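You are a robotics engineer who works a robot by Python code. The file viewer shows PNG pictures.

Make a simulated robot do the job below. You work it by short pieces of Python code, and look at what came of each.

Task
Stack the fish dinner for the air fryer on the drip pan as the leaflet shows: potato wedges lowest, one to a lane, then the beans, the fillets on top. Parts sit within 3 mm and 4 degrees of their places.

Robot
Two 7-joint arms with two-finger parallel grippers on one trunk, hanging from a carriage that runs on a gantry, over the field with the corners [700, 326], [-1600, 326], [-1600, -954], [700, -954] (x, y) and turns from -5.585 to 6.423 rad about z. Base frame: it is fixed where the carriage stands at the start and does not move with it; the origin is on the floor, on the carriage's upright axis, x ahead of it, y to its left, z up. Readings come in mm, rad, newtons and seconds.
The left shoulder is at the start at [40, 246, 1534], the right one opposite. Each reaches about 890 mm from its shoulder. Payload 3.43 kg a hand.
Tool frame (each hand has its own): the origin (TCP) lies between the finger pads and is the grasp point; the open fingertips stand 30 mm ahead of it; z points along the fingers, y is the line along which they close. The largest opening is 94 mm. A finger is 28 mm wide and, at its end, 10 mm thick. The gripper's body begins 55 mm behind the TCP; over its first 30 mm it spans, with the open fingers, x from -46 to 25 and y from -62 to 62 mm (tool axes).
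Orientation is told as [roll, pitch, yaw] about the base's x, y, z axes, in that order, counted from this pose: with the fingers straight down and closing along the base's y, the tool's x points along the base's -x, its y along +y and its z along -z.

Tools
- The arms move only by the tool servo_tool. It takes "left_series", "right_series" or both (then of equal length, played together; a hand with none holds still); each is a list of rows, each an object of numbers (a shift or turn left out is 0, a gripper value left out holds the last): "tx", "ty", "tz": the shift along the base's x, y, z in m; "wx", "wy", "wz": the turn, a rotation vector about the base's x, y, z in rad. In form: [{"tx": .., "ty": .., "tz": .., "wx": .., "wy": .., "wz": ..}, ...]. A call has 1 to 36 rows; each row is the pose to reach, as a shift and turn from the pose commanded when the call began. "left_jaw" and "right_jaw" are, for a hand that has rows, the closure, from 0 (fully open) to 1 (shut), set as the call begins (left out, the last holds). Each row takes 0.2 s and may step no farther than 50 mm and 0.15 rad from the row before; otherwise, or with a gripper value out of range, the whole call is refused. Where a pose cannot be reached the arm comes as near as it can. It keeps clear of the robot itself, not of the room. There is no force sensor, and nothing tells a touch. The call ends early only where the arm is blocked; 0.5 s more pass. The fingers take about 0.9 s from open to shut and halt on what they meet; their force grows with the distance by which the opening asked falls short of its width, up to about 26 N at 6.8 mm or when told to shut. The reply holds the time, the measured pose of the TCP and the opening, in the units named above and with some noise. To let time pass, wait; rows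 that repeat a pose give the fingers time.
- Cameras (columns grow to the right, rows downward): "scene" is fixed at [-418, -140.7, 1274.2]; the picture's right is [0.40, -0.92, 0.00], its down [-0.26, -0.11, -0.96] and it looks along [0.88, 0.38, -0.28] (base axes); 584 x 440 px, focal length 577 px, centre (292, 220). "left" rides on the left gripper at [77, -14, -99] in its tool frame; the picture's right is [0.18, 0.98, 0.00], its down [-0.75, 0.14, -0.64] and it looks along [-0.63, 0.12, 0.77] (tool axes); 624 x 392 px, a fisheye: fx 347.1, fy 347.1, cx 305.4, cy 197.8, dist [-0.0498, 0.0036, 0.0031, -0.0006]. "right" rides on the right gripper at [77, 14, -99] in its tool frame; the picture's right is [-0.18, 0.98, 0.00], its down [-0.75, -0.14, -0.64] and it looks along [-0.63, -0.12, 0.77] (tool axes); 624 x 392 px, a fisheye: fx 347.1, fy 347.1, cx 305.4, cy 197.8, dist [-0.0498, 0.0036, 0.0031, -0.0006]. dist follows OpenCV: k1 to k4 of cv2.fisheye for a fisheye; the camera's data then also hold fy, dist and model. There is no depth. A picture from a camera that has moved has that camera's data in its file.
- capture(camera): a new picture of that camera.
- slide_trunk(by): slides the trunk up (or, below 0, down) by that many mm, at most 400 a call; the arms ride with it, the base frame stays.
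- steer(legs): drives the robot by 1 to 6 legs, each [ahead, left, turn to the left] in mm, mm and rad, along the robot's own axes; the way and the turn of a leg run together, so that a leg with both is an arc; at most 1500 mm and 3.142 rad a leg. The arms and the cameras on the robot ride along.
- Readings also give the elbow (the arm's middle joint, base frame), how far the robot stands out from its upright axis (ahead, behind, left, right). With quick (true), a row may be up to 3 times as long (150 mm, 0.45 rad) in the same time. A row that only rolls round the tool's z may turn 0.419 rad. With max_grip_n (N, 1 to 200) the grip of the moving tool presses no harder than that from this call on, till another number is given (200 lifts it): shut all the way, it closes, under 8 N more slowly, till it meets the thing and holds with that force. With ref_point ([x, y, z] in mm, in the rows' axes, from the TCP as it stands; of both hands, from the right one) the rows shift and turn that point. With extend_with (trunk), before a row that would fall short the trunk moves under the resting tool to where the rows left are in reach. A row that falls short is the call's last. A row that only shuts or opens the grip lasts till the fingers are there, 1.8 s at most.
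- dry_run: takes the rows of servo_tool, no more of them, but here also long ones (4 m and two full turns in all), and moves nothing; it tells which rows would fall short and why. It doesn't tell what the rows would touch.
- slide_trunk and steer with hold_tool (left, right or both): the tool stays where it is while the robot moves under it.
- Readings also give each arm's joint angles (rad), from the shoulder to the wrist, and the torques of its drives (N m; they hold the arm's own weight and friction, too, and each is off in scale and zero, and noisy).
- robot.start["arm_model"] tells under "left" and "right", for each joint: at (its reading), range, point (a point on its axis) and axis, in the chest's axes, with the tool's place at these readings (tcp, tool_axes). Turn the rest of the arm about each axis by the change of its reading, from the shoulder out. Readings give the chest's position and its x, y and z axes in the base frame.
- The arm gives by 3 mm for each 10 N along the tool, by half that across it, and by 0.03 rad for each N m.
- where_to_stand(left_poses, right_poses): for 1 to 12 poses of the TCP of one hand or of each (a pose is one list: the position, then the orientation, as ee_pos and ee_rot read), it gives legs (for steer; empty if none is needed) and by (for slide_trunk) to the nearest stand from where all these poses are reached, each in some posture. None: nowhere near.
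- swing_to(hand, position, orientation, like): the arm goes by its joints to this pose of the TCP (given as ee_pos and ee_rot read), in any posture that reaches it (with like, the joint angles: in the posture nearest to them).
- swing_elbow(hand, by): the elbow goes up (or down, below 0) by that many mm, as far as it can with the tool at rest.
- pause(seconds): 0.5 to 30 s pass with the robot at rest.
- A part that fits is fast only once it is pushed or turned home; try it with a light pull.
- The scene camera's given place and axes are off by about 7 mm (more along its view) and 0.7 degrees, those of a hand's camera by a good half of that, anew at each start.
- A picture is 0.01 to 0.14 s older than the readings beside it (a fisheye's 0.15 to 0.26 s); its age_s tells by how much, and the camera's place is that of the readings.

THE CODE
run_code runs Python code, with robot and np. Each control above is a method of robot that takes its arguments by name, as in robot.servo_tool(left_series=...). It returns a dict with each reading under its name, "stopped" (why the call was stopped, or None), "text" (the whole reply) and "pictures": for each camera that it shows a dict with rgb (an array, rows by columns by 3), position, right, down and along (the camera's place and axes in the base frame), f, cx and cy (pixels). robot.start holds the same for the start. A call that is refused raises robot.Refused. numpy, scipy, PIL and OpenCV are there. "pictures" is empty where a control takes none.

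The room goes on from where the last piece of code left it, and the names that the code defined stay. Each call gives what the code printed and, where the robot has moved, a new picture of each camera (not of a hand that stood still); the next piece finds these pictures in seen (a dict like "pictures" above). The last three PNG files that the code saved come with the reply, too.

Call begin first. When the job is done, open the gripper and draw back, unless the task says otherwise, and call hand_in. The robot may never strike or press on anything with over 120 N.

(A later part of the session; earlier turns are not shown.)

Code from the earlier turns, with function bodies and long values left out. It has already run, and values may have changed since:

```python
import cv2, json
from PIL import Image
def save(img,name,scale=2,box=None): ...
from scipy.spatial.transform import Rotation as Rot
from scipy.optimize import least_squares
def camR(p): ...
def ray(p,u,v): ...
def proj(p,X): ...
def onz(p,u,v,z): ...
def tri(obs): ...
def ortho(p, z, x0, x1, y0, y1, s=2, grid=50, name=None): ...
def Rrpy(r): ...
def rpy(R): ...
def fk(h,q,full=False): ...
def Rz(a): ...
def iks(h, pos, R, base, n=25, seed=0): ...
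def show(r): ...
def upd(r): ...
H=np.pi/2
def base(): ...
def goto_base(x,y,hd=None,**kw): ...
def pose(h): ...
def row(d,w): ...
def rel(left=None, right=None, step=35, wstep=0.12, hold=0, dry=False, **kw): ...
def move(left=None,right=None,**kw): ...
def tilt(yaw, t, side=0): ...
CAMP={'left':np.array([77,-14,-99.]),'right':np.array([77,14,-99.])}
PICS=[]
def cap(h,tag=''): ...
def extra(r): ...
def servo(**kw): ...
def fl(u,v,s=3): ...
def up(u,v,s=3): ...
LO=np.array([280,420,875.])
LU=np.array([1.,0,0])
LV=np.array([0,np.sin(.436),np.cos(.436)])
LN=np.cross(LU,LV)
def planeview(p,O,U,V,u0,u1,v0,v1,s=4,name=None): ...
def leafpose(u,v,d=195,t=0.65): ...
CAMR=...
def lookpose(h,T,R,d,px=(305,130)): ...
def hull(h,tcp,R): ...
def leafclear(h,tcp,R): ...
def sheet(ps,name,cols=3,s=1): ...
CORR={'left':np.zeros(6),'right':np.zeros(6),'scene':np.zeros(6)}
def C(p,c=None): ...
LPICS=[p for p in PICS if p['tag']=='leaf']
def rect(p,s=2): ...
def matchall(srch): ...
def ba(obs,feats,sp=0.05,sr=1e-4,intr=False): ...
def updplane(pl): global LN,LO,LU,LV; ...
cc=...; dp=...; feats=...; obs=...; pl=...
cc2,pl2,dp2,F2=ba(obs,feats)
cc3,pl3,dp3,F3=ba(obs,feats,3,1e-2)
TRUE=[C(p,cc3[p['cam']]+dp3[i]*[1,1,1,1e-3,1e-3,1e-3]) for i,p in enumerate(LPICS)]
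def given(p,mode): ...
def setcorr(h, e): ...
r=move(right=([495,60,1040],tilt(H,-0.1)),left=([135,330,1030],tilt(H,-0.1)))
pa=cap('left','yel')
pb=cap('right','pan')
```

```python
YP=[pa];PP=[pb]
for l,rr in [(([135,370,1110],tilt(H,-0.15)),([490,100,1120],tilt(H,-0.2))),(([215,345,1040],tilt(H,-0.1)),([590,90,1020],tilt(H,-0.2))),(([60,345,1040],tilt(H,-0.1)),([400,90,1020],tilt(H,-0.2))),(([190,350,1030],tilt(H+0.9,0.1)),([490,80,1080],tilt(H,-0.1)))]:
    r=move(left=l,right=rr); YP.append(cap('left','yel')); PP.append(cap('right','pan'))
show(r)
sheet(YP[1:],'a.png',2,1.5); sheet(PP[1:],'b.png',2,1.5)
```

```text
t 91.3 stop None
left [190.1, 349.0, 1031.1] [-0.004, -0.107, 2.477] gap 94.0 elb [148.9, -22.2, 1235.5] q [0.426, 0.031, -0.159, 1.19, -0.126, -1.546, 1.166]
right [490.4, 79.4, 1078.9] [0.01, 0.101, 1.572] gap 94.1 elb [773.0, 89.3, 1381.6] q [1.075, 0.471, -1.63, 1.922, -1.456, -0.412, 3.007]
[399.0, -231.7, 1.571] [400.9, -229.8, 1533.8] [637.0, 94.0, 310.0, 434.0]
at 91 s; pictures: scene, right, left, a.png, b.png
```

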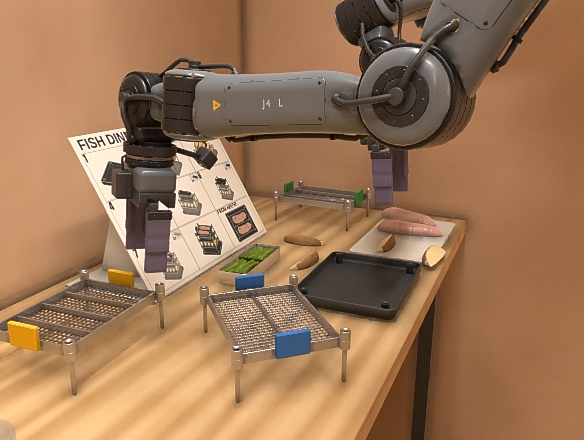

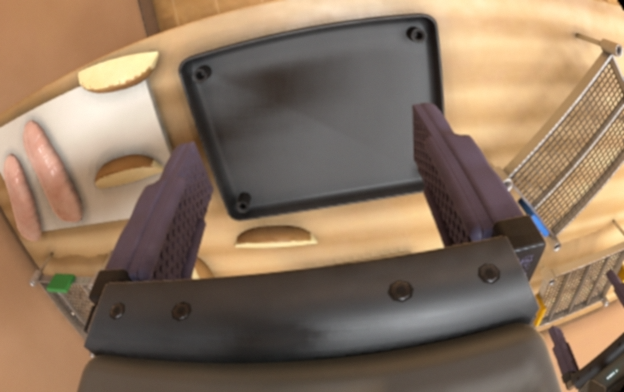

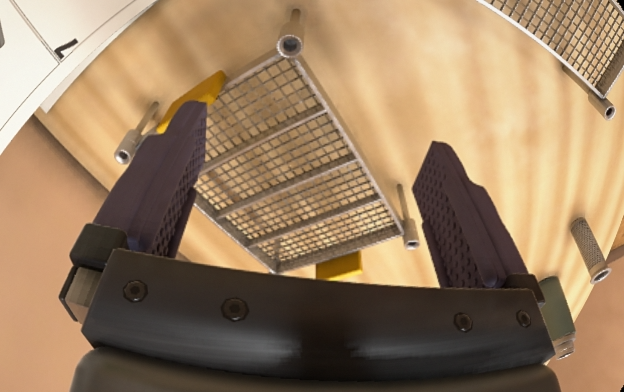

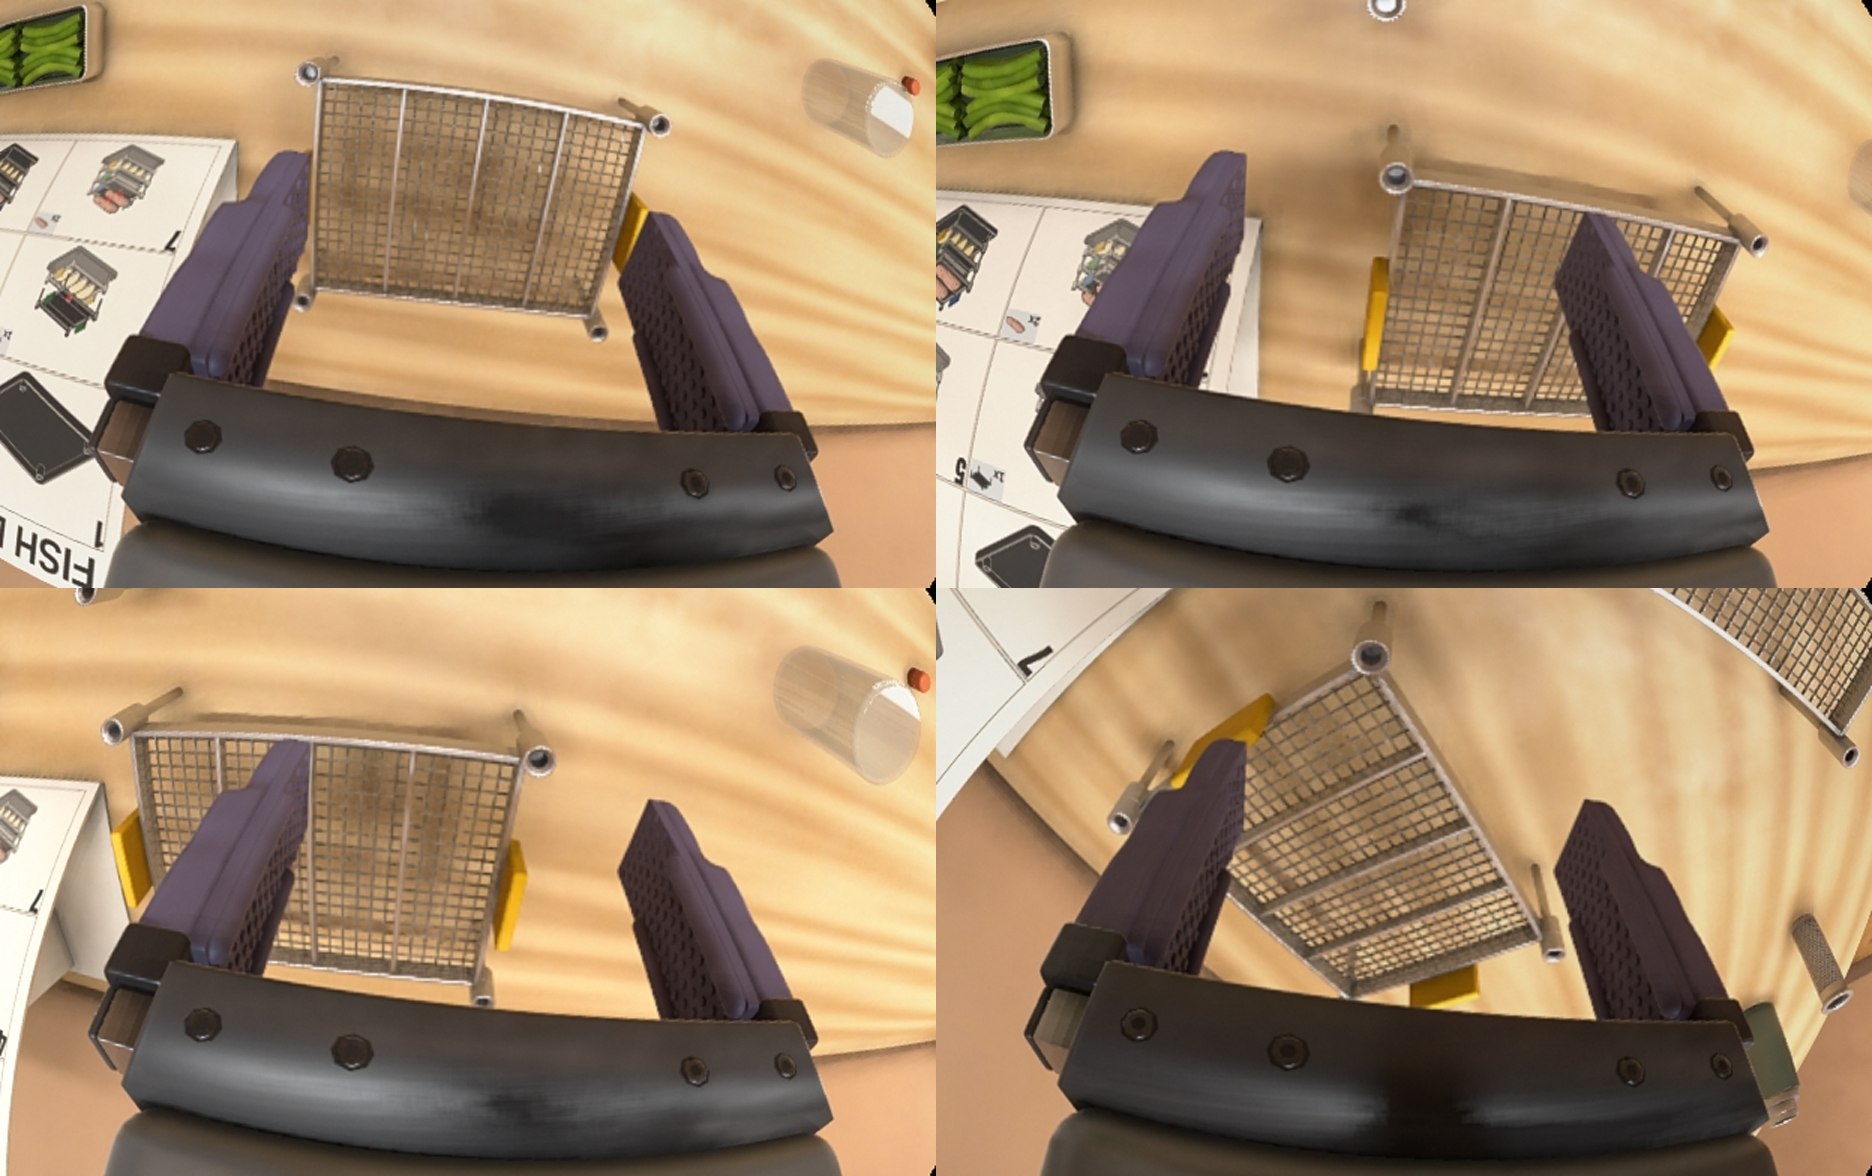

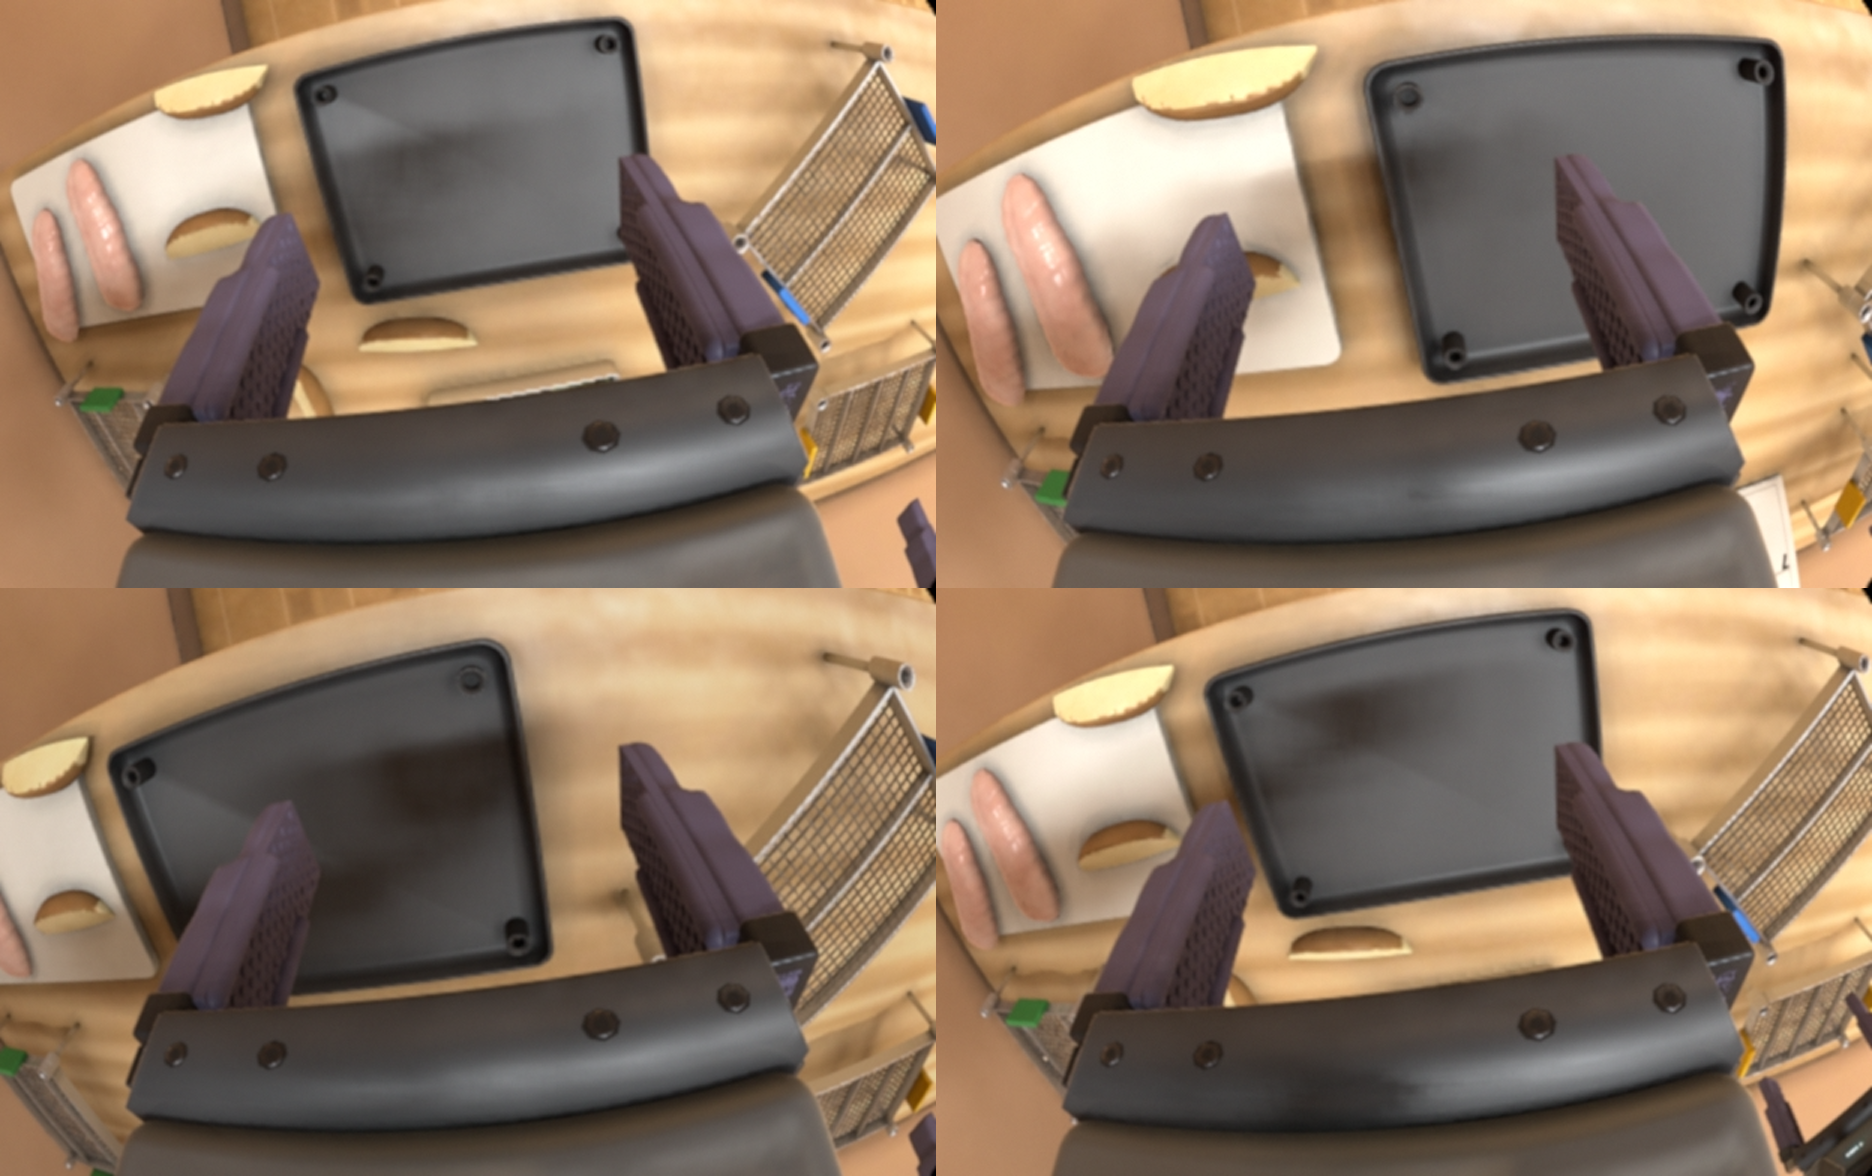

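```python
def u15(u,v): return up(u%936,v%588,1.5)
def T_(lst,PS): 
    X,e=tri([(C(PS[i]),*u15(u,v)) for i,u,v in lst]); return X,np.abs(e).max()
print('NR',T_([(1,308,73),(2,1395,179),(3,113,731),(4,1371,655)],YP))
print('NL',T_([(1,660,124),(2,1759,243),(3,540,761),(4,1554,954)],YP))
print('FR',T_([(1,302,301),(4,1119,823)],YP))
print('FL',T_([(1,598,332),(3,483,1002)],YP))
print('tipNR',T_([(1,336,61),(2,1393,128),(3,180,692),(4,1381,606)],YP))
print('tipNL',T_([(1,621,102),(2,1699,189),(3,519,713),(4,1537,867)],YP))
print('tabR near top',T_([(2,1378,291),(3,117,834)],YP))
print('tabR far top',T_([(2,1372,369),(3,134,906)],YP))
print('tabL near top',T_([(1,645,210),(2,1730,328),(3,519,874)],YP))
print('tabL far top',T_([(2,1718,367),(3,504,948)],YP))
print('div mid near',T_([(1,487,100),(3,312,744),(4,1473,829)],YP))
print('pan NR',T_([(1,325,94),(2,1407,97),(3,133,777),(4,1237,700)],PP))
print('pan NL',T_([(1,608,44),(2,1762,72),(3,471,680),(4,1564,640)],PP))
print('pan FR',T_([(1,373,279),(2,1456,356),(4,1301,896)],PP))
print('pan FL',T_([(2,1750,304),(3,518,941)],PP))
```

```text
NR (array([215.821, 352.793, 953.913]), np.float64(2.5))
NL (array([ 30.149, 344.369, 955.411]), np.float64(1.6))
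FR (array([208.992, 487.34 , 958.178]), np.float64(0.7))
FL (array([ 23.632, 483.666, 951.857]), np.float64(1.5))
tipNR (array([215.366, 353.075, 884.453]), np.float64(2.0))
tipNL (array([ 30.222, 344.099, 888.258]), np.float64(2.5))
tabR near top (array([215.96, 401.27, 960.38]), np.float64(0.3))
tabR far top (array([212.291, 441.651, 963.325]), np.float64(1.0))
tabL near top (array([ 27.278, 393.328, 962.098]), np.float64(1.9))
tabL far top (array([ 30.745, 415.804, 975.489]), np.float64(7.9))
div mid near (array([121.679, 355.435, 943.929]), np.float64(1.7))
pan NR (array([577.118,  57.871, 905.293]), np.float64(4.0))
pan NL (array([390.654,  55.972, 903.282]), np.float64(4.0))
pan FR (array([576.238, 197.228, 900.588]), np.float64(2.2))
pan FL (array([390.527, 194.542, 902.044]), np.float64(0.0))
at 91 s; pictures: none, as the robot has not moved
```

```python
EX,EY,EZ=np.eye(3)
def patch(q,X,w=12,s=8,U=EX,V=EY,mark=True,label=None,gain=False):
    im=planeview(q,X,U,V,-w,w,-w,w,s)
    if gain:
        lo,hi=np.percentile(im,[1,99]); im=np.clip((im.astype(float)-lo)/(hi-lo+1e-6)*255,0,255).astype(np.uint8)
    im=np.ascontiguousarray(im)
    if mark:
        c=w*s
        for k in range(-int(w//2)*2,w+1,2):
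            L=10 if k%10==0 else 4
            for a,b in(((c+k*s,0),(c+k*s,L)),((c+k*s,2*c-L),(c+k*s,2*c)),((0,c+k*s),(L,c+k*s)),((2*c-L,c+k*s),(2*c,c+k*s))): cv2.line(im,a,b,(0,255,255),1)
        cv2.drawMarker(im,(c,c),(255,0,0),cv2.MARKER_CROSS,9,1)
    if label: cv2.putText(im,label,(12,24),0,0.5,(0,255,0),1)
    return im
def corners(x,y,a,z,hx=93,hy=69):
    return [np.array([x,y,z])+Rz(a)@np.array([sx*hx,sy*hy,0]) for sx,sy in((1,-1),(-1,-1),(1,1),(-1,1))]
cy=corners(119.7,417.5,0.046,954); cp=corners(483.6,126.4,0.012,903)
sheet([patch(C(p),X,label=f"{p['id']} {k}") for k,X in enumerate(cy) for p in YP],'a.png',5,1.3)
sheet([patch(C(p),X,label=f"{p['id']} {k}",gain=True) for k,X in enumerate(cp) for p in PP],'b.png',5,1.3)
```

```text
at 91 s; pictures: a.png, b.png
```

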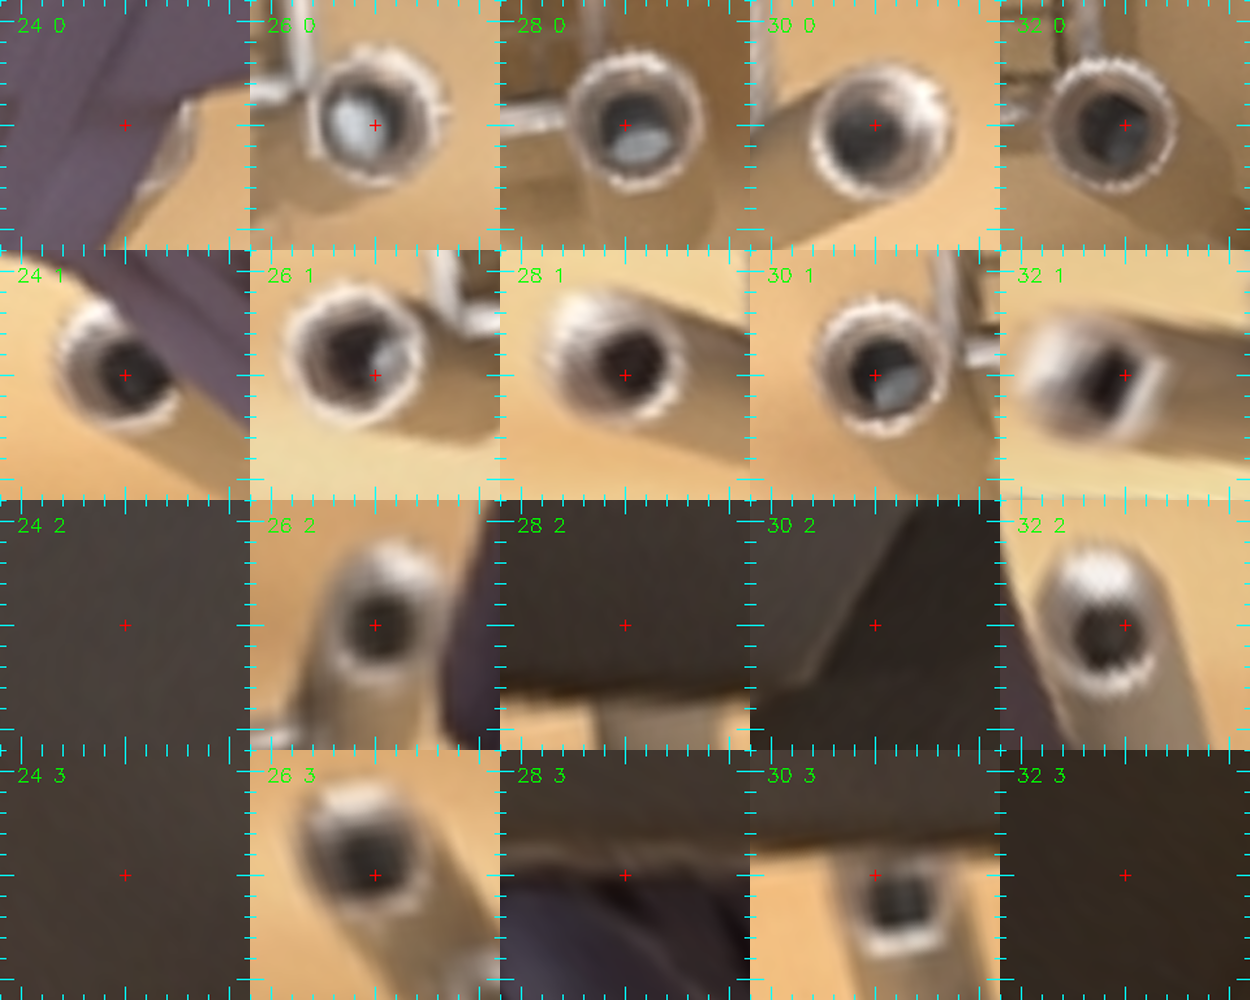

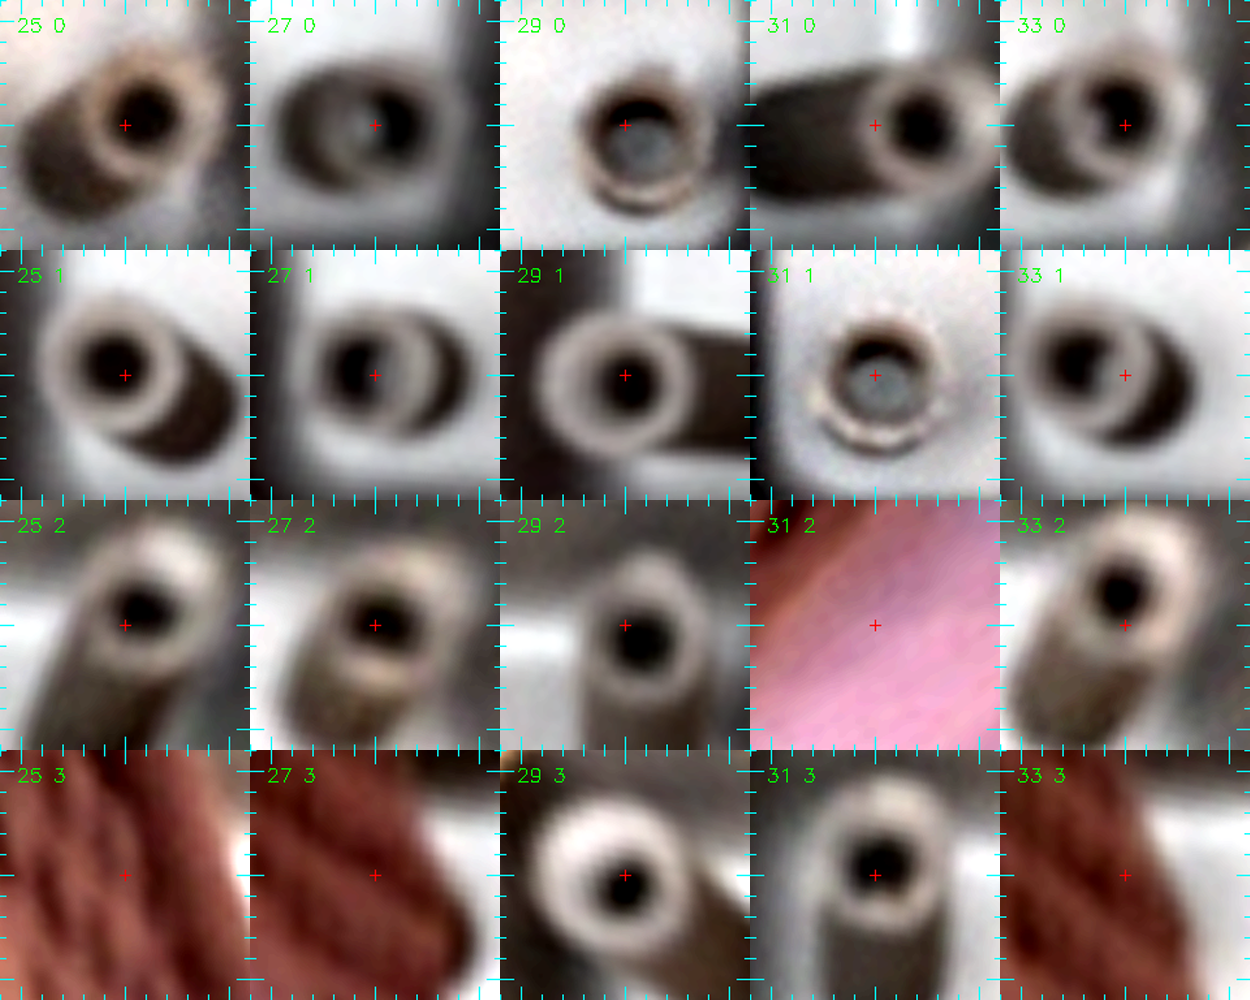

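```python
def nuis(p,d):
    # d: TCP shift (mm) and turn about TCP (mrad), base axes
    q=C(p); R=Rot.from_rotvec(np.array(d[3:])*1e-3).as_matrix(); c=p.get('tcp',q['position'])
    q['position']=c+R@(q['position']-c)+d[:3]
    q['right'],q['down'],q['along']=(R@camR(q)).T
    return q
def fit(obsl,model,x0,sp=0.8,sr=4.5,spx=0.4,prior=None,pr=True):
    ids=sorted({o[0] for o in obsl}); n=len(x0)
    def f(x):
        Q={i:nuis(PICS[i],x[n+6*k:n+6*k+6]) for k,i in enumerate(ids)}; M=model(x[:n])
        r=[(proj(Q[o[0]],M[o[1]])-o[2])/(o[3] if len(o)>3 else spx) for o in obsl]
        d=x[n:].reshape(-1,6)/([sp]*3+[sr]*3)
        return np.r_[np.ravel(r),d.ravel(),prior(x[:n]) if prior else []]
    s=least_squares(f,np.r_[x0,np.zeros(6*len(ids))],x_scale='jac')
    cov=np.linalg.pinv(s.jac.T@s.jac)
    if pr:
        print('x',s.x[:n].round(4).tolist(),'\nsd',np.sqrt(np.diag(cov))[:n],'rms',np.sqrt(np.mean(s.fun[:2*len(obsl)]**2)),'max',np.abs(s.fun[:2*len(obsl)]).max())
    return s.x[:n],{i:s.x[n+6*k:n+6*k+6] for k,i in enumerate(ids)}
oy=[(26,0,.3,.8),(28,0,1.15,.4),(30,0,.6,-.6),(32,0,-1.45,.1),(24,1,-.5,.85),(26,1,-2.2,1.9),(28,1,-1.15,1.6),(30,1,.7,.85),(32,1,-3.4,-.3),(26,2,1.05,1.25),(32,2,-2.1,.5),(26,3,-1.25,2.7)]
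op=[(25,0,2.6,1.25),(27,0,1.6,0),(29,0,1.8,-.7),(31,0,5.8,0),(33,0,.5,1.6),(25,1,-1.25,1.05),(27,1,-.7,.3),(29,1,-1.15,-.85),(31,1,.5,0),(33,1,-3.85,1.05),(25,2,2.6,2.9),(27,2,1.6,1),(29,2,1.9,-.3),(33,2,.5,4.1),(29,3,-1.45,0),(31,3,1,1.9)]
OBS=[(i,('y',k),proj(C(PICS[i]),cy[k]+[a,b,0])) for i,k,a,b in oy]+[(i,('p',k),proj(C(PICS[i]),cp[k]+[a,b,0])) for i,k,a,b in op]
OBS+=[(YP[i]['id'],('yt',k),np.array(u15(u,v)),1.2) for i,k,u,v in[(2,0,1393,128),(3,0,180,692),(4,0,1381,606),(1,1,621,102),(2,1,1699,189),(3,1,519,713),(4,1,1537,867),(4,2,1169,744)]]
def model(x):
    M={}
    for k,X in enumerate(corners(*x[0:4],x[8],x[9])): M['y',k]=X; M['yt',k]=X-[0,0,x[10]]
    for k,X in enumerate(corners(*x[4:8],x[8],x[9])): M['p',k]=X
    return M
x,NU=fit(OBS,model,[119.7,417.5,0.046,954,483.6,126.4,0.012,903,93,69,70])
for k,v in NU.items(): print(k,v.round(1))
```

```text
x [120.2451, 417.3202, 0.0422, 955.2799, 483.9223, 125.5941, 0.0119, 907.5422, 93.1973, 68.5341, 69.0431] 
sd [0.522 0.712 0.002 0.984 0.475 0.658 0.002 1.192 0.381 0.315 0.869] rms 0.43673853325472417 max 1.0718451863539968
24 [-0.1  0.1  0.1  0.4  0.8 -0.4]
25 [-0.1 -0.2  0.1 -0.6  0.8 -0.4]
26 [ 0.3 -0.4 -1.  -2.5 -3.   2.2]
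27 [ 0.  -0.1  0.5 -1.1 -0.1  0.1]
28 [-0.8 -0.  -0.3  1.9 -0.7  2.2]
29 [-0.9  0.5  0.9  3.2  2.  -0. ]
30 [-0.8 -0.1  1.2  0.8 -3.1  2. ]
31 [-0.1  0.  -0.3  1.   3.4  1.3]
32 [ 1.4  0.4 -0.  -1.2 -1.3 -6.4]
33 [ 1.1 -0.2 -1.1 -4.2 -4.7 -2.8]
at 91 s; pictures: none, as the robot has not moved
```

```python
YEL=x[0:4].copy(); PAN=x[4:8].copy(); HX,HY=93.2,68.5
def circ(c,r,n=24): a=np.linspace(0,2*np.pi,n+1); return np.array(c)+r*np.stack([np.cos(a),np.sin(a),0*a],1)
def seg(a,b,n=12): return np.linspace(np.array(a,float),np.array(b,float),n)
def box(x0,x1,y0,y1,z0,z1):
    L=[]
    for z in(z0,z1): L+=[seg([x0,y0,z],[x1,y0,z]),seg([x1,y0,z],[x1,y1,z]),seg([x1,y1,z],[x0,y1,z]),seg([x0,y1,z],[x0,y0,z])]
    L+=[seg([a,b,z0],[a,b,z1]) for a in(x0,x1) for b in(y0,y1)]
    return L
G=dict(fx=88,fy=63,ft=-10,fb=-24,t0=89,t1=95,tw=21,tt=7,tb=-24,leg=70.5)
def rackwire(div='y'):
    L=[]
    for sx in(1,-1):
        for sy in(1,-1):
            L+=[circ([sx*HX,sy*HY,0],6.5),seg([sx*HX,sy*HY,-24],[sx*HX,sy*HY,-G['leg']])]
        L+=box(sx*G['t0'],sx*G['t1'],-G['tw'],G['tw'],G['tb'],G['tt'])
    L+=box(-G['fx'],G['fx'],-G['fy'],G['fy'],G['fb'],G['ft'])
    if div=='y': L+=[seg([a,-G['fy'],G['ft']],[a,G['fy'],G['ft']]) for a in(-G['fx']/2,0,G['fx']/2)]
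    return L
def place(L,ps):
    if len(ps)==4: R=Rz(ps[2]); t=np.array([ps[0],ps[1],ps[3]])
    else: t,R=ps
    return [l@R.T+t for l in L]
def overlay(q,L,s=3,boxx=None,name=None,col=(0,255,255),im=None):
    b=boxx or (0,0,q['rgb'].shape[1],q['rgb'].shape[0])
    if im is None: im=cv2.resize(q['rgb'][b[1]:b[3],b[0]:b[2]],None,fx=s,fy=s,interpolation=cv2.INTER_CUBIC)
    ov=im.copy()
    for l in L:
        uv=(proj(q,l)-b[:2]+.5)*s-.5
        if np.abs(uv).max()<2e4: cv2.polylines(ov,[np.round(uv*16).astype(np.int32)],False,col,1,cv2.LINE_AA,4)
    im=cv2.addWeighted(im,.35,ov,.65,0)
    if name: Image.fromarray(im).save(name)
    return im
def Q(i): return nuis(PICS[i],NU.get(i,np.zeros(6)))
W=place(rackwire(),YEL)
overlay(Q(28),W,5,(240,60,580,300),'a.png'); overlay(Q(30),W,5,(50,50,390,300),'b.png'); overlay(Q(32),W,5,(100,0,440,300),'c.png');
```

```text
at 91 s; pictures: a.png, b.png, c.png
```

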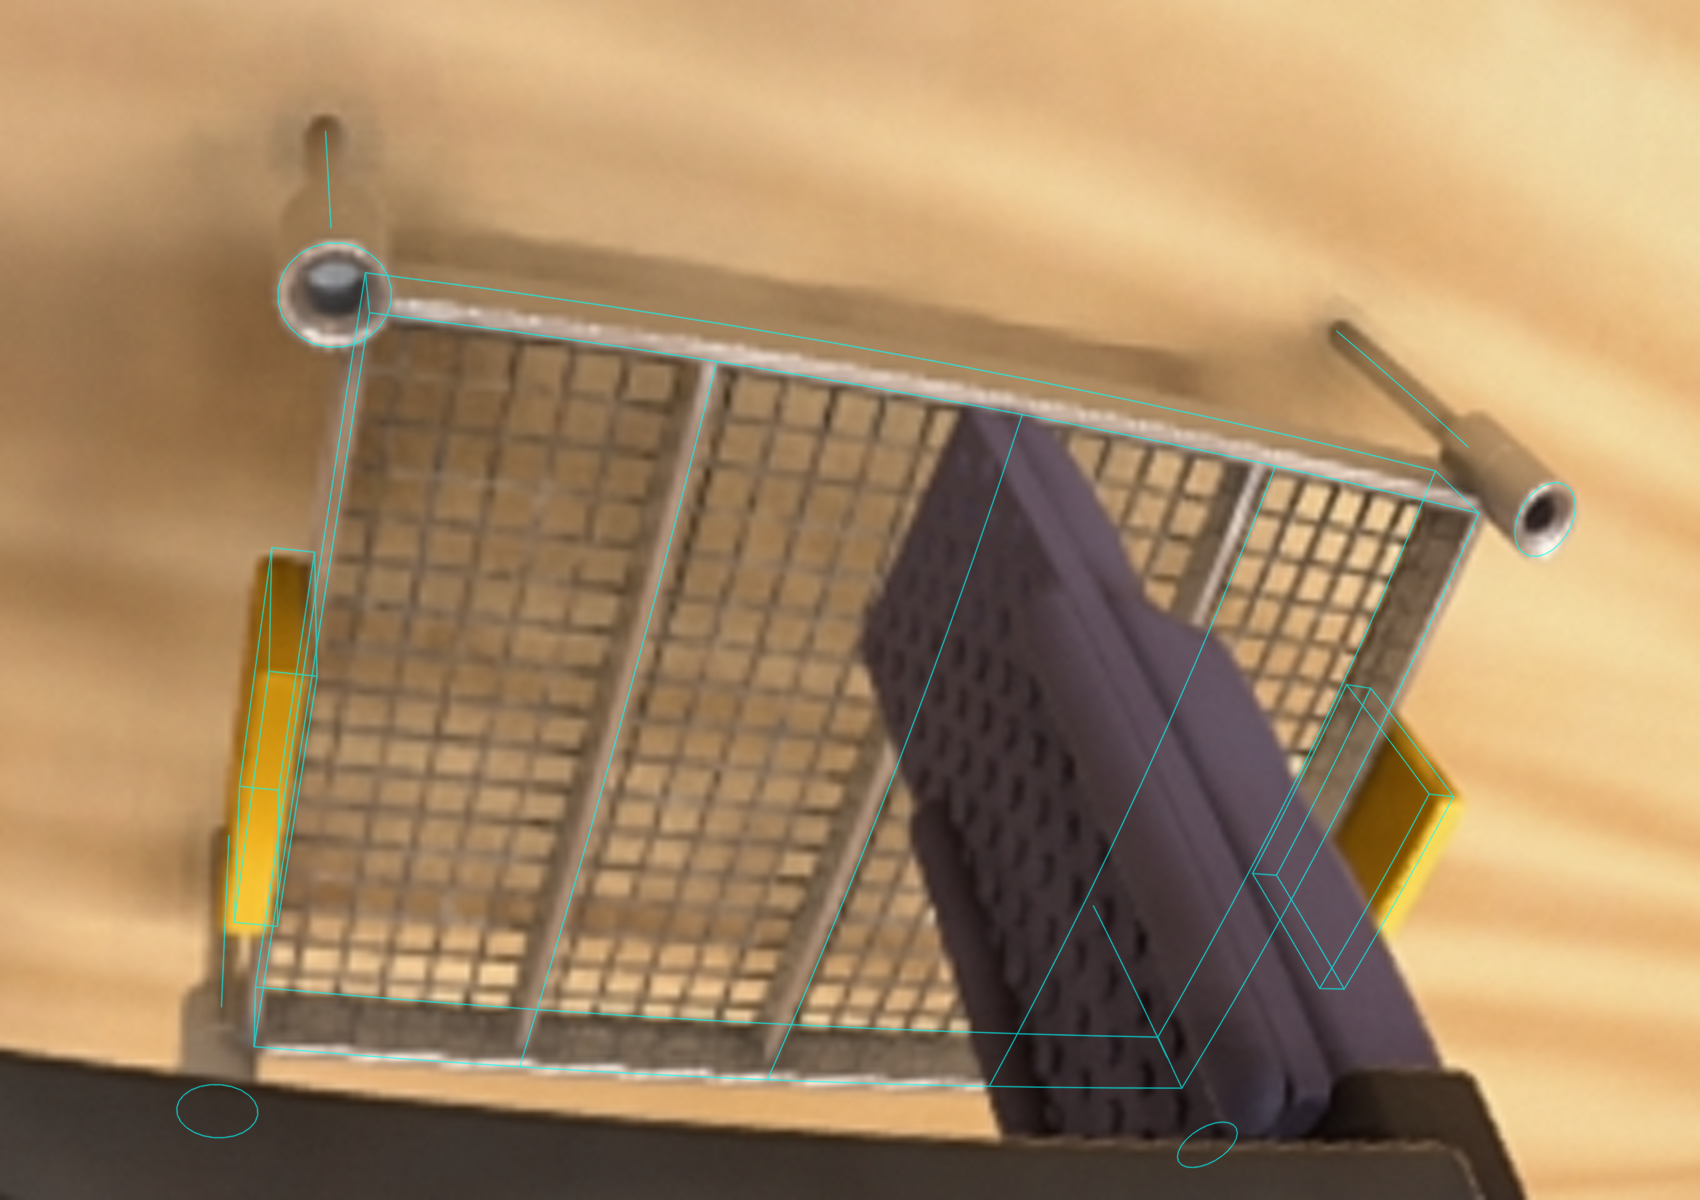

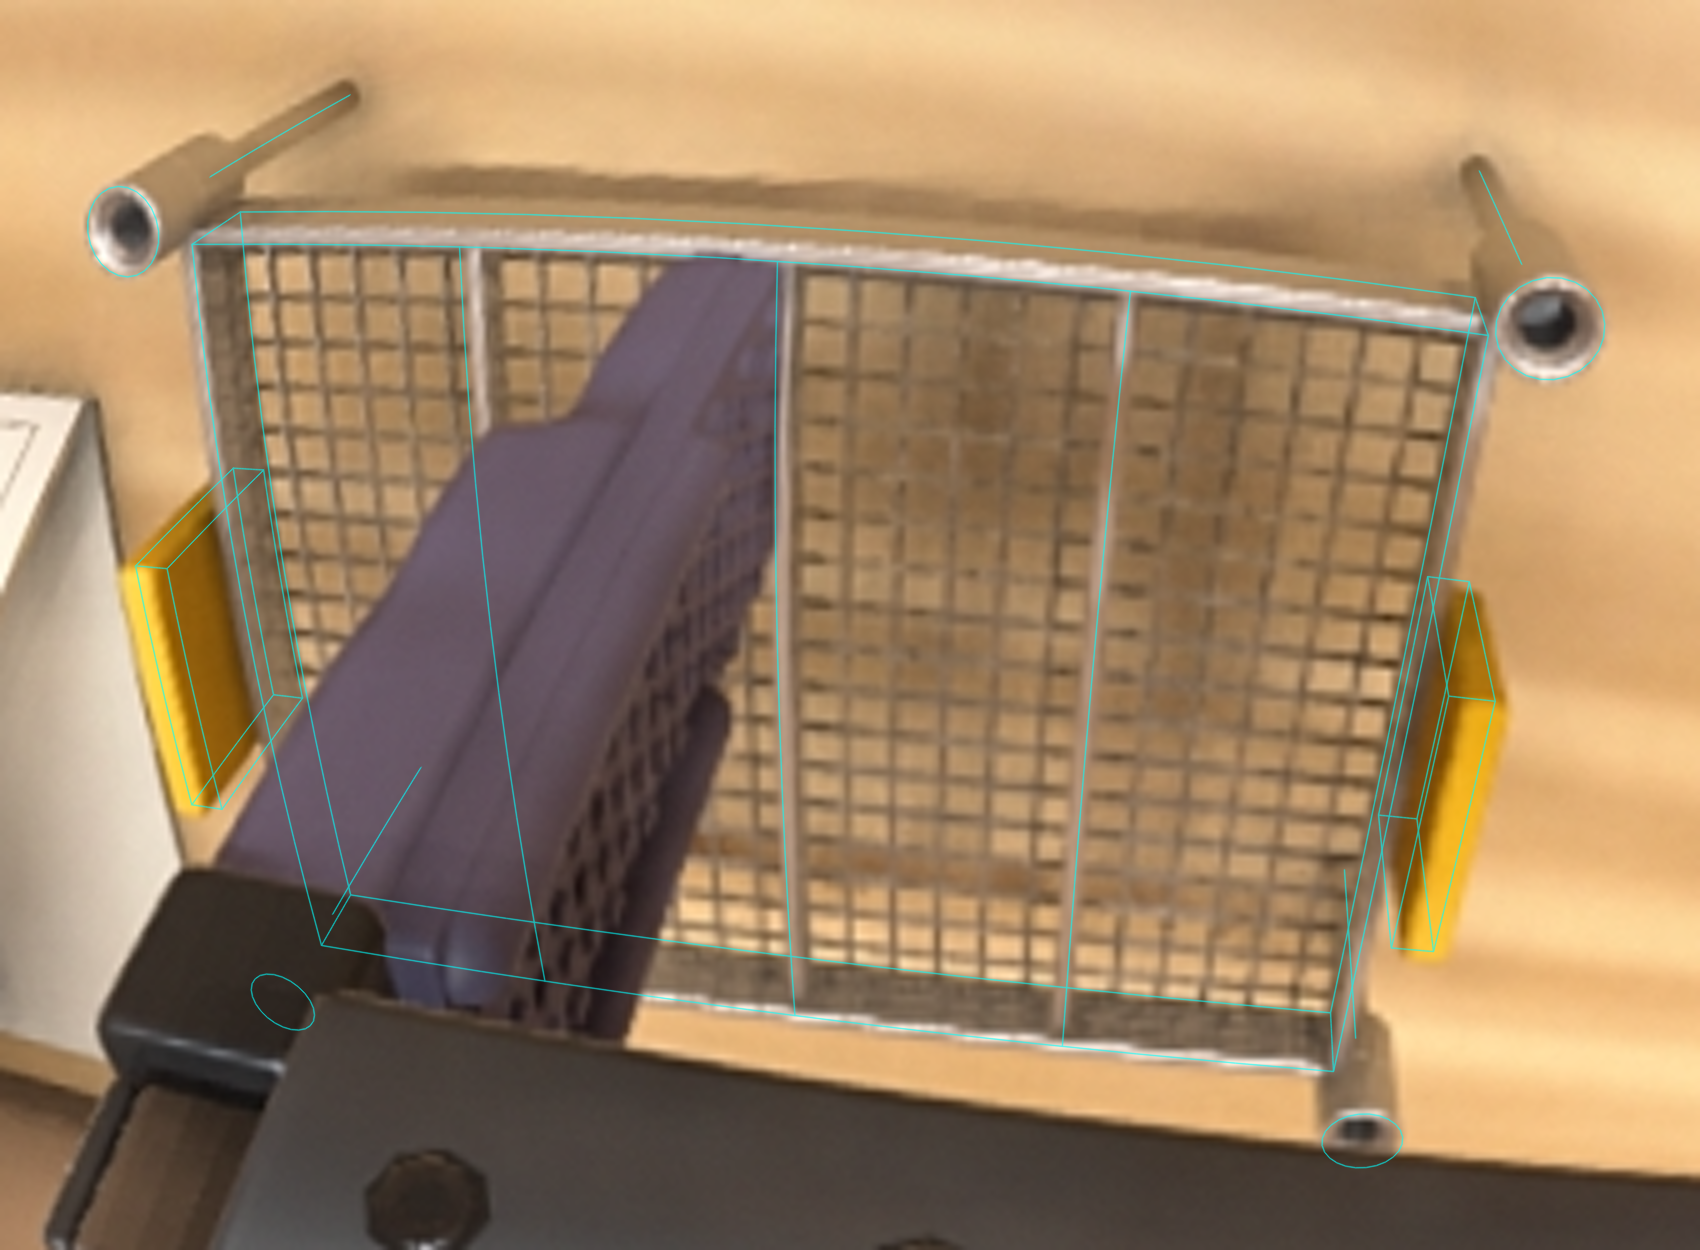

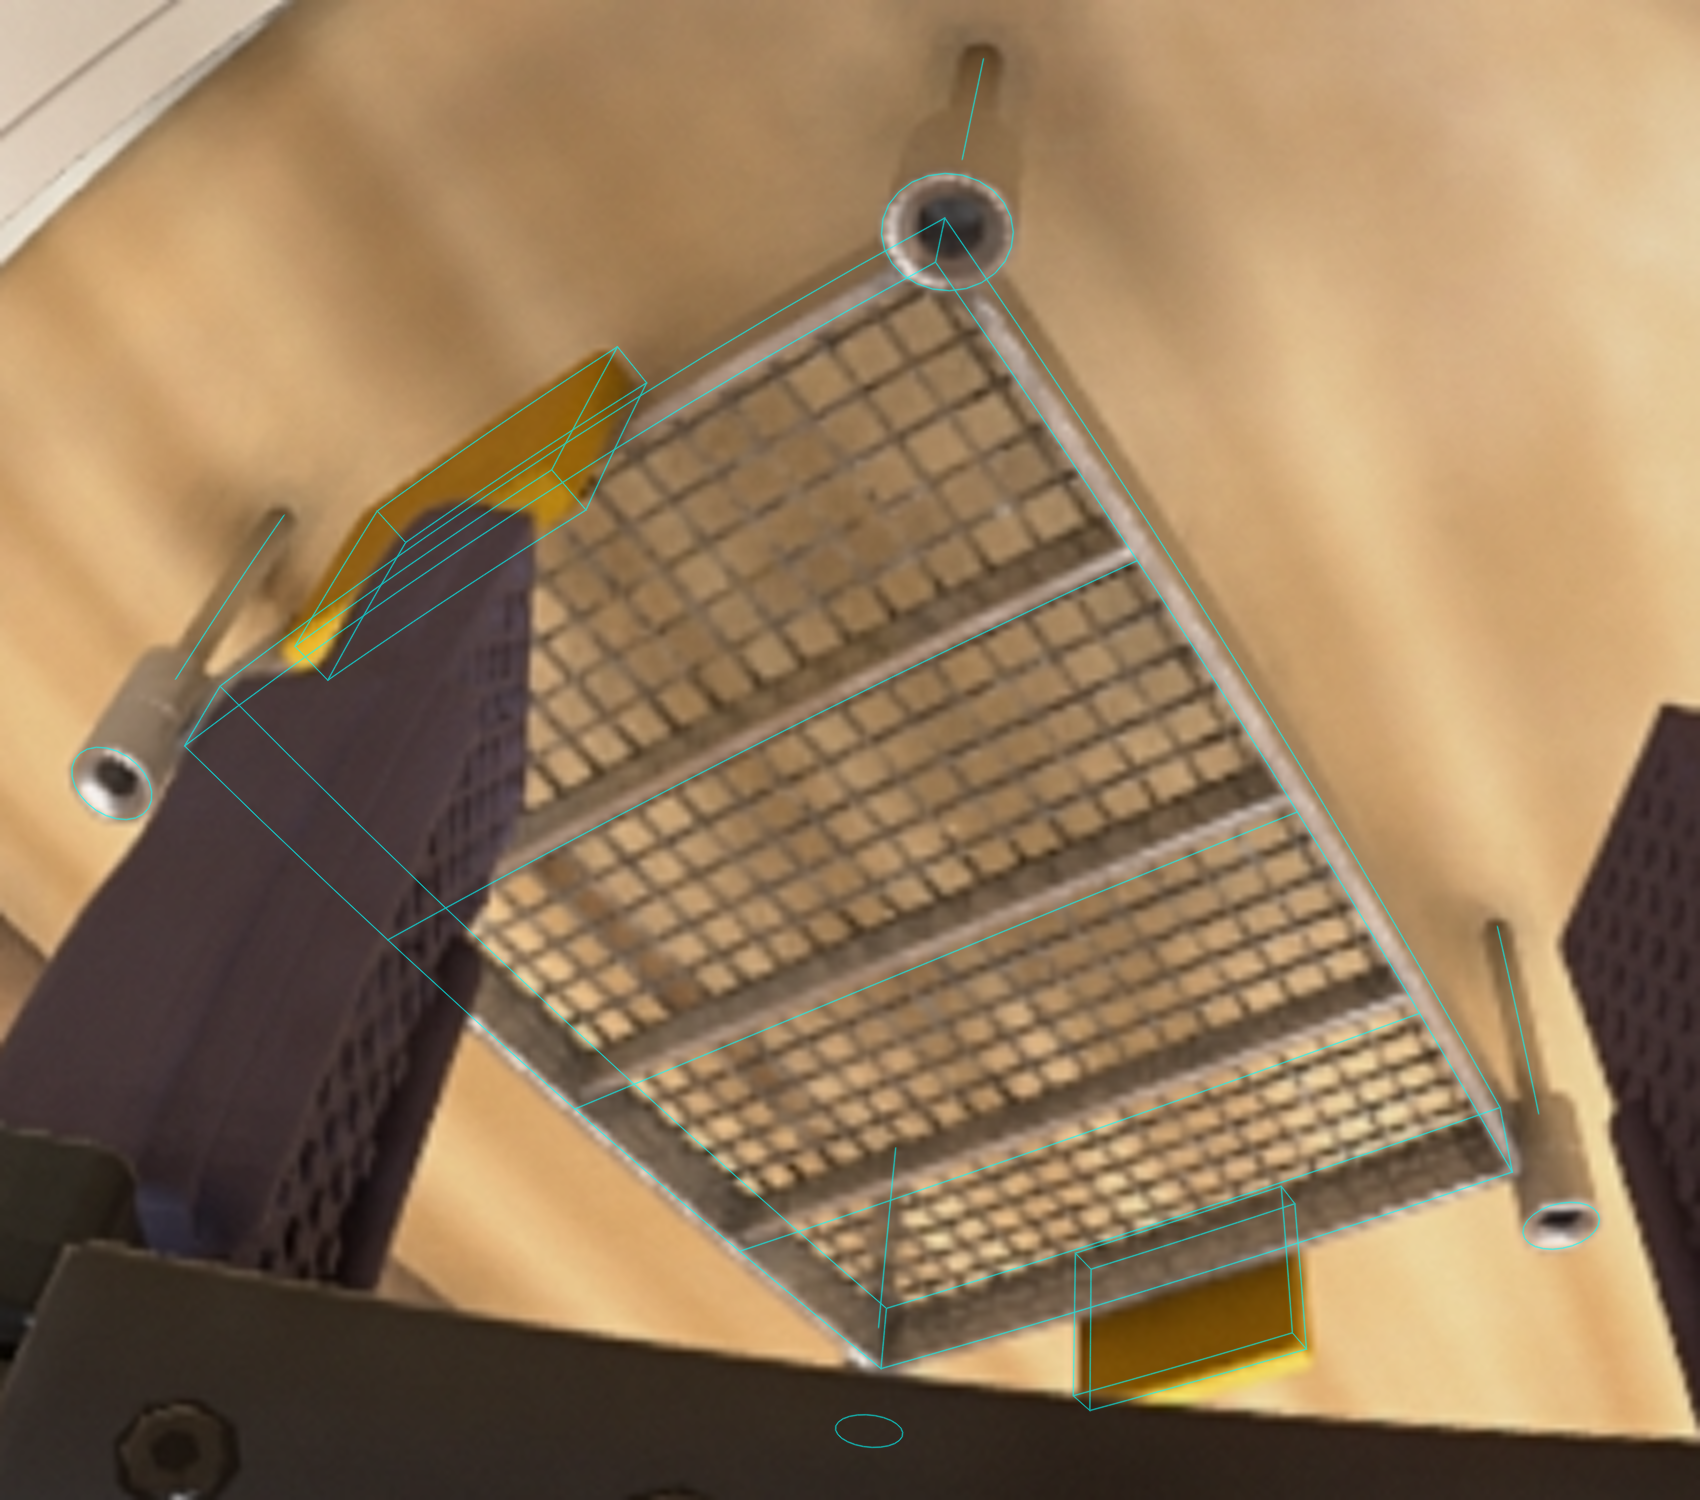

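```python
G.update(fx=87.5,fy=62.5,t0=90,t1=96,tt=8)
print('glass top',T_([(1,892,120),(3,886,733)],YP),'bottom',T_([(1,826,89),(3,800,685)],YP))
r=move(left=([290,290,1085],[0,0,H]))
r=upd(robot.swing_to(hand='right',position=[540,260,1085],orientation=[0,0,H],like=[0.35,-0.1,-0.4,1.4,0.0,-1.75,0.35])); extra(r)
print(move(left=([307,290,1080],[0,0,H]),right=([493,290,1080],[0,0,H]),dry=True)['text'])
r=move(left=([307,290,1080],[0,0,H]),right=([493,290,1080],[0,0,H])); show(r)
```

```text
glass top (array([-143.712,  280.709,  960.112]), np.float64(3.4)) bottom (array([-100.49 ,  281.71 ,  928.124]), np.float64(3.2))
every row is in reach
t 98.9 stop None
left [307.2, 287.6, 1080.2] [-0.001, 0.004, 1.565] gap 94.0 elb [211.9, -48.4, 1227.3] q [0.335, -0.161, -0.129, 1.41, -0.494, -1.798, 0.654]
right [493.1, 289.4, 1079.9] [0.0, -0.002, 1.563] gap 94.1 elb [600.3, -51.7, 1225.9] q [0.326, -0.106, -0.281, 1.438, -0.042, -1.778, 0.347]
[399.0, -231.7, 1.571] [401.0, -229.8, 1533.5] [574.0, 94.0, 312.0, 309.0]
at 99 s; pictures: scene, right, left
```

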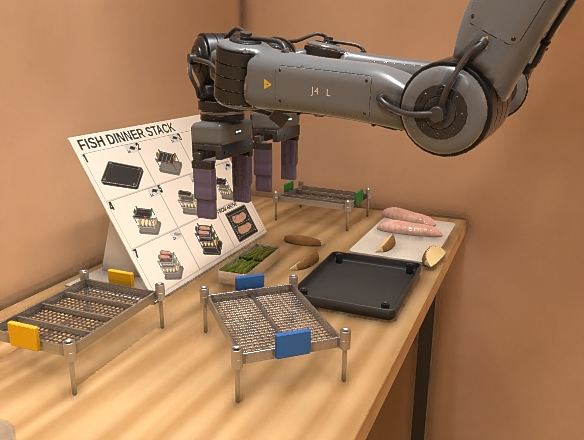

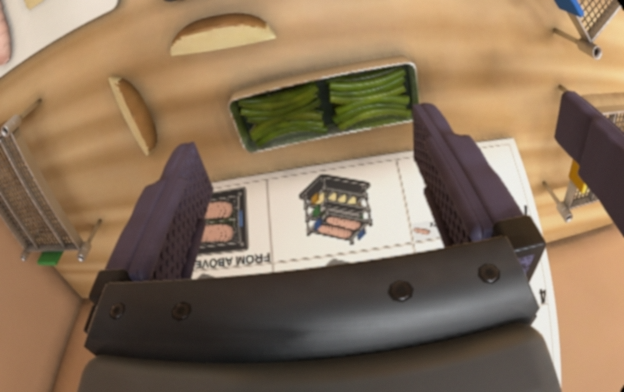

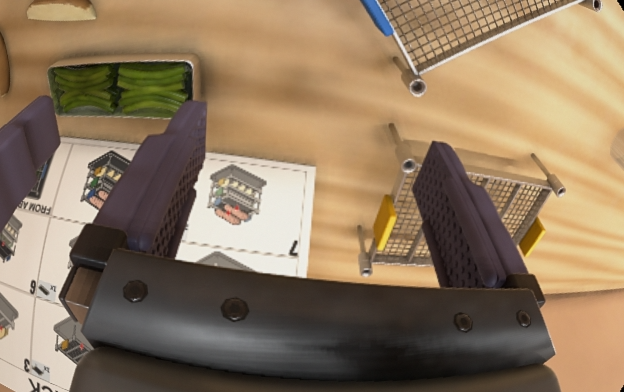

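```python
def jaw(g): return float(np.clip(1-g/94,0,1))
def tabs(ps,dz,t=0,dy=0):
    # TCP poses for the two tabs; dz = TCP height over the cup tops
    R=tilt(H+ps[2],t); c=np.array([ps[0],ps[1],ps[3]]); out={}
    for h,s in(('left',-1),('right',1)):
        out[h]=(c+Rz(ps[2])@np.array([s*93,dy,dz]),R)
    return out
r=goto_base(141,-110,H+0.042); show(r)
r=move(**tabs(YEL,60,-0.1),left_jaw=jaw(36),right_jaw=jaw(36)); show(r)
pa=cap('left','yel'); pb=cap('right','yel')
W=place(rackwire(),YEL)
overlay(C(pa),W,3,name='a.png'); overlay(C(pb),W,3,name='b.png');
```

```text
t 101.2 stop None
left [24.5, 403.9, 1080.7] [-0.002, 0.003, 1.607] gap 94.0 elb [-53.5, 63.6, 1230.0] q [0.337, -0.161, -0.131, 1.407, -0.494, -1.796, 0.654]
right [210.3, 413.3, 1079.0] [0.0, -0.002, 1.608] gap 94.1 elb [335.0, 77.5, 1227.5] q [0.326, -0.106, -0.281, 1.436, -0.042, -1.777, 0.347]
[140.1, -108.6, 1.619] [139.8, -109.9, 1533.3] [574.0, 94.0, 312.0, 309.0]
t 102.2 stop None
left [26.6, 413.5, 1014.7] [0.004, 0.104, 1.614] gap 35.9 elb [-65.4, 90.5, 1241.3] q [0.435, -0.134, -0.161, 1.091, -0.442, -1.651, 0.648]
right [214.3, 421.9, 1015.6] [-0.001, 0.104, 1.614] gap 35.7 elb [328.6, 97.5, 1238.0] q [0.401, -0.134, -0.225, 1.145, -0.047, -1.667, 0.309]
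[139.6, -108.4, 1.619] [139.3, -109.8, 1533.3] [605.0, 94.0, 311.0, 311.0]
at 102 s; pictures: scene, right, left, a.png, b.png
```

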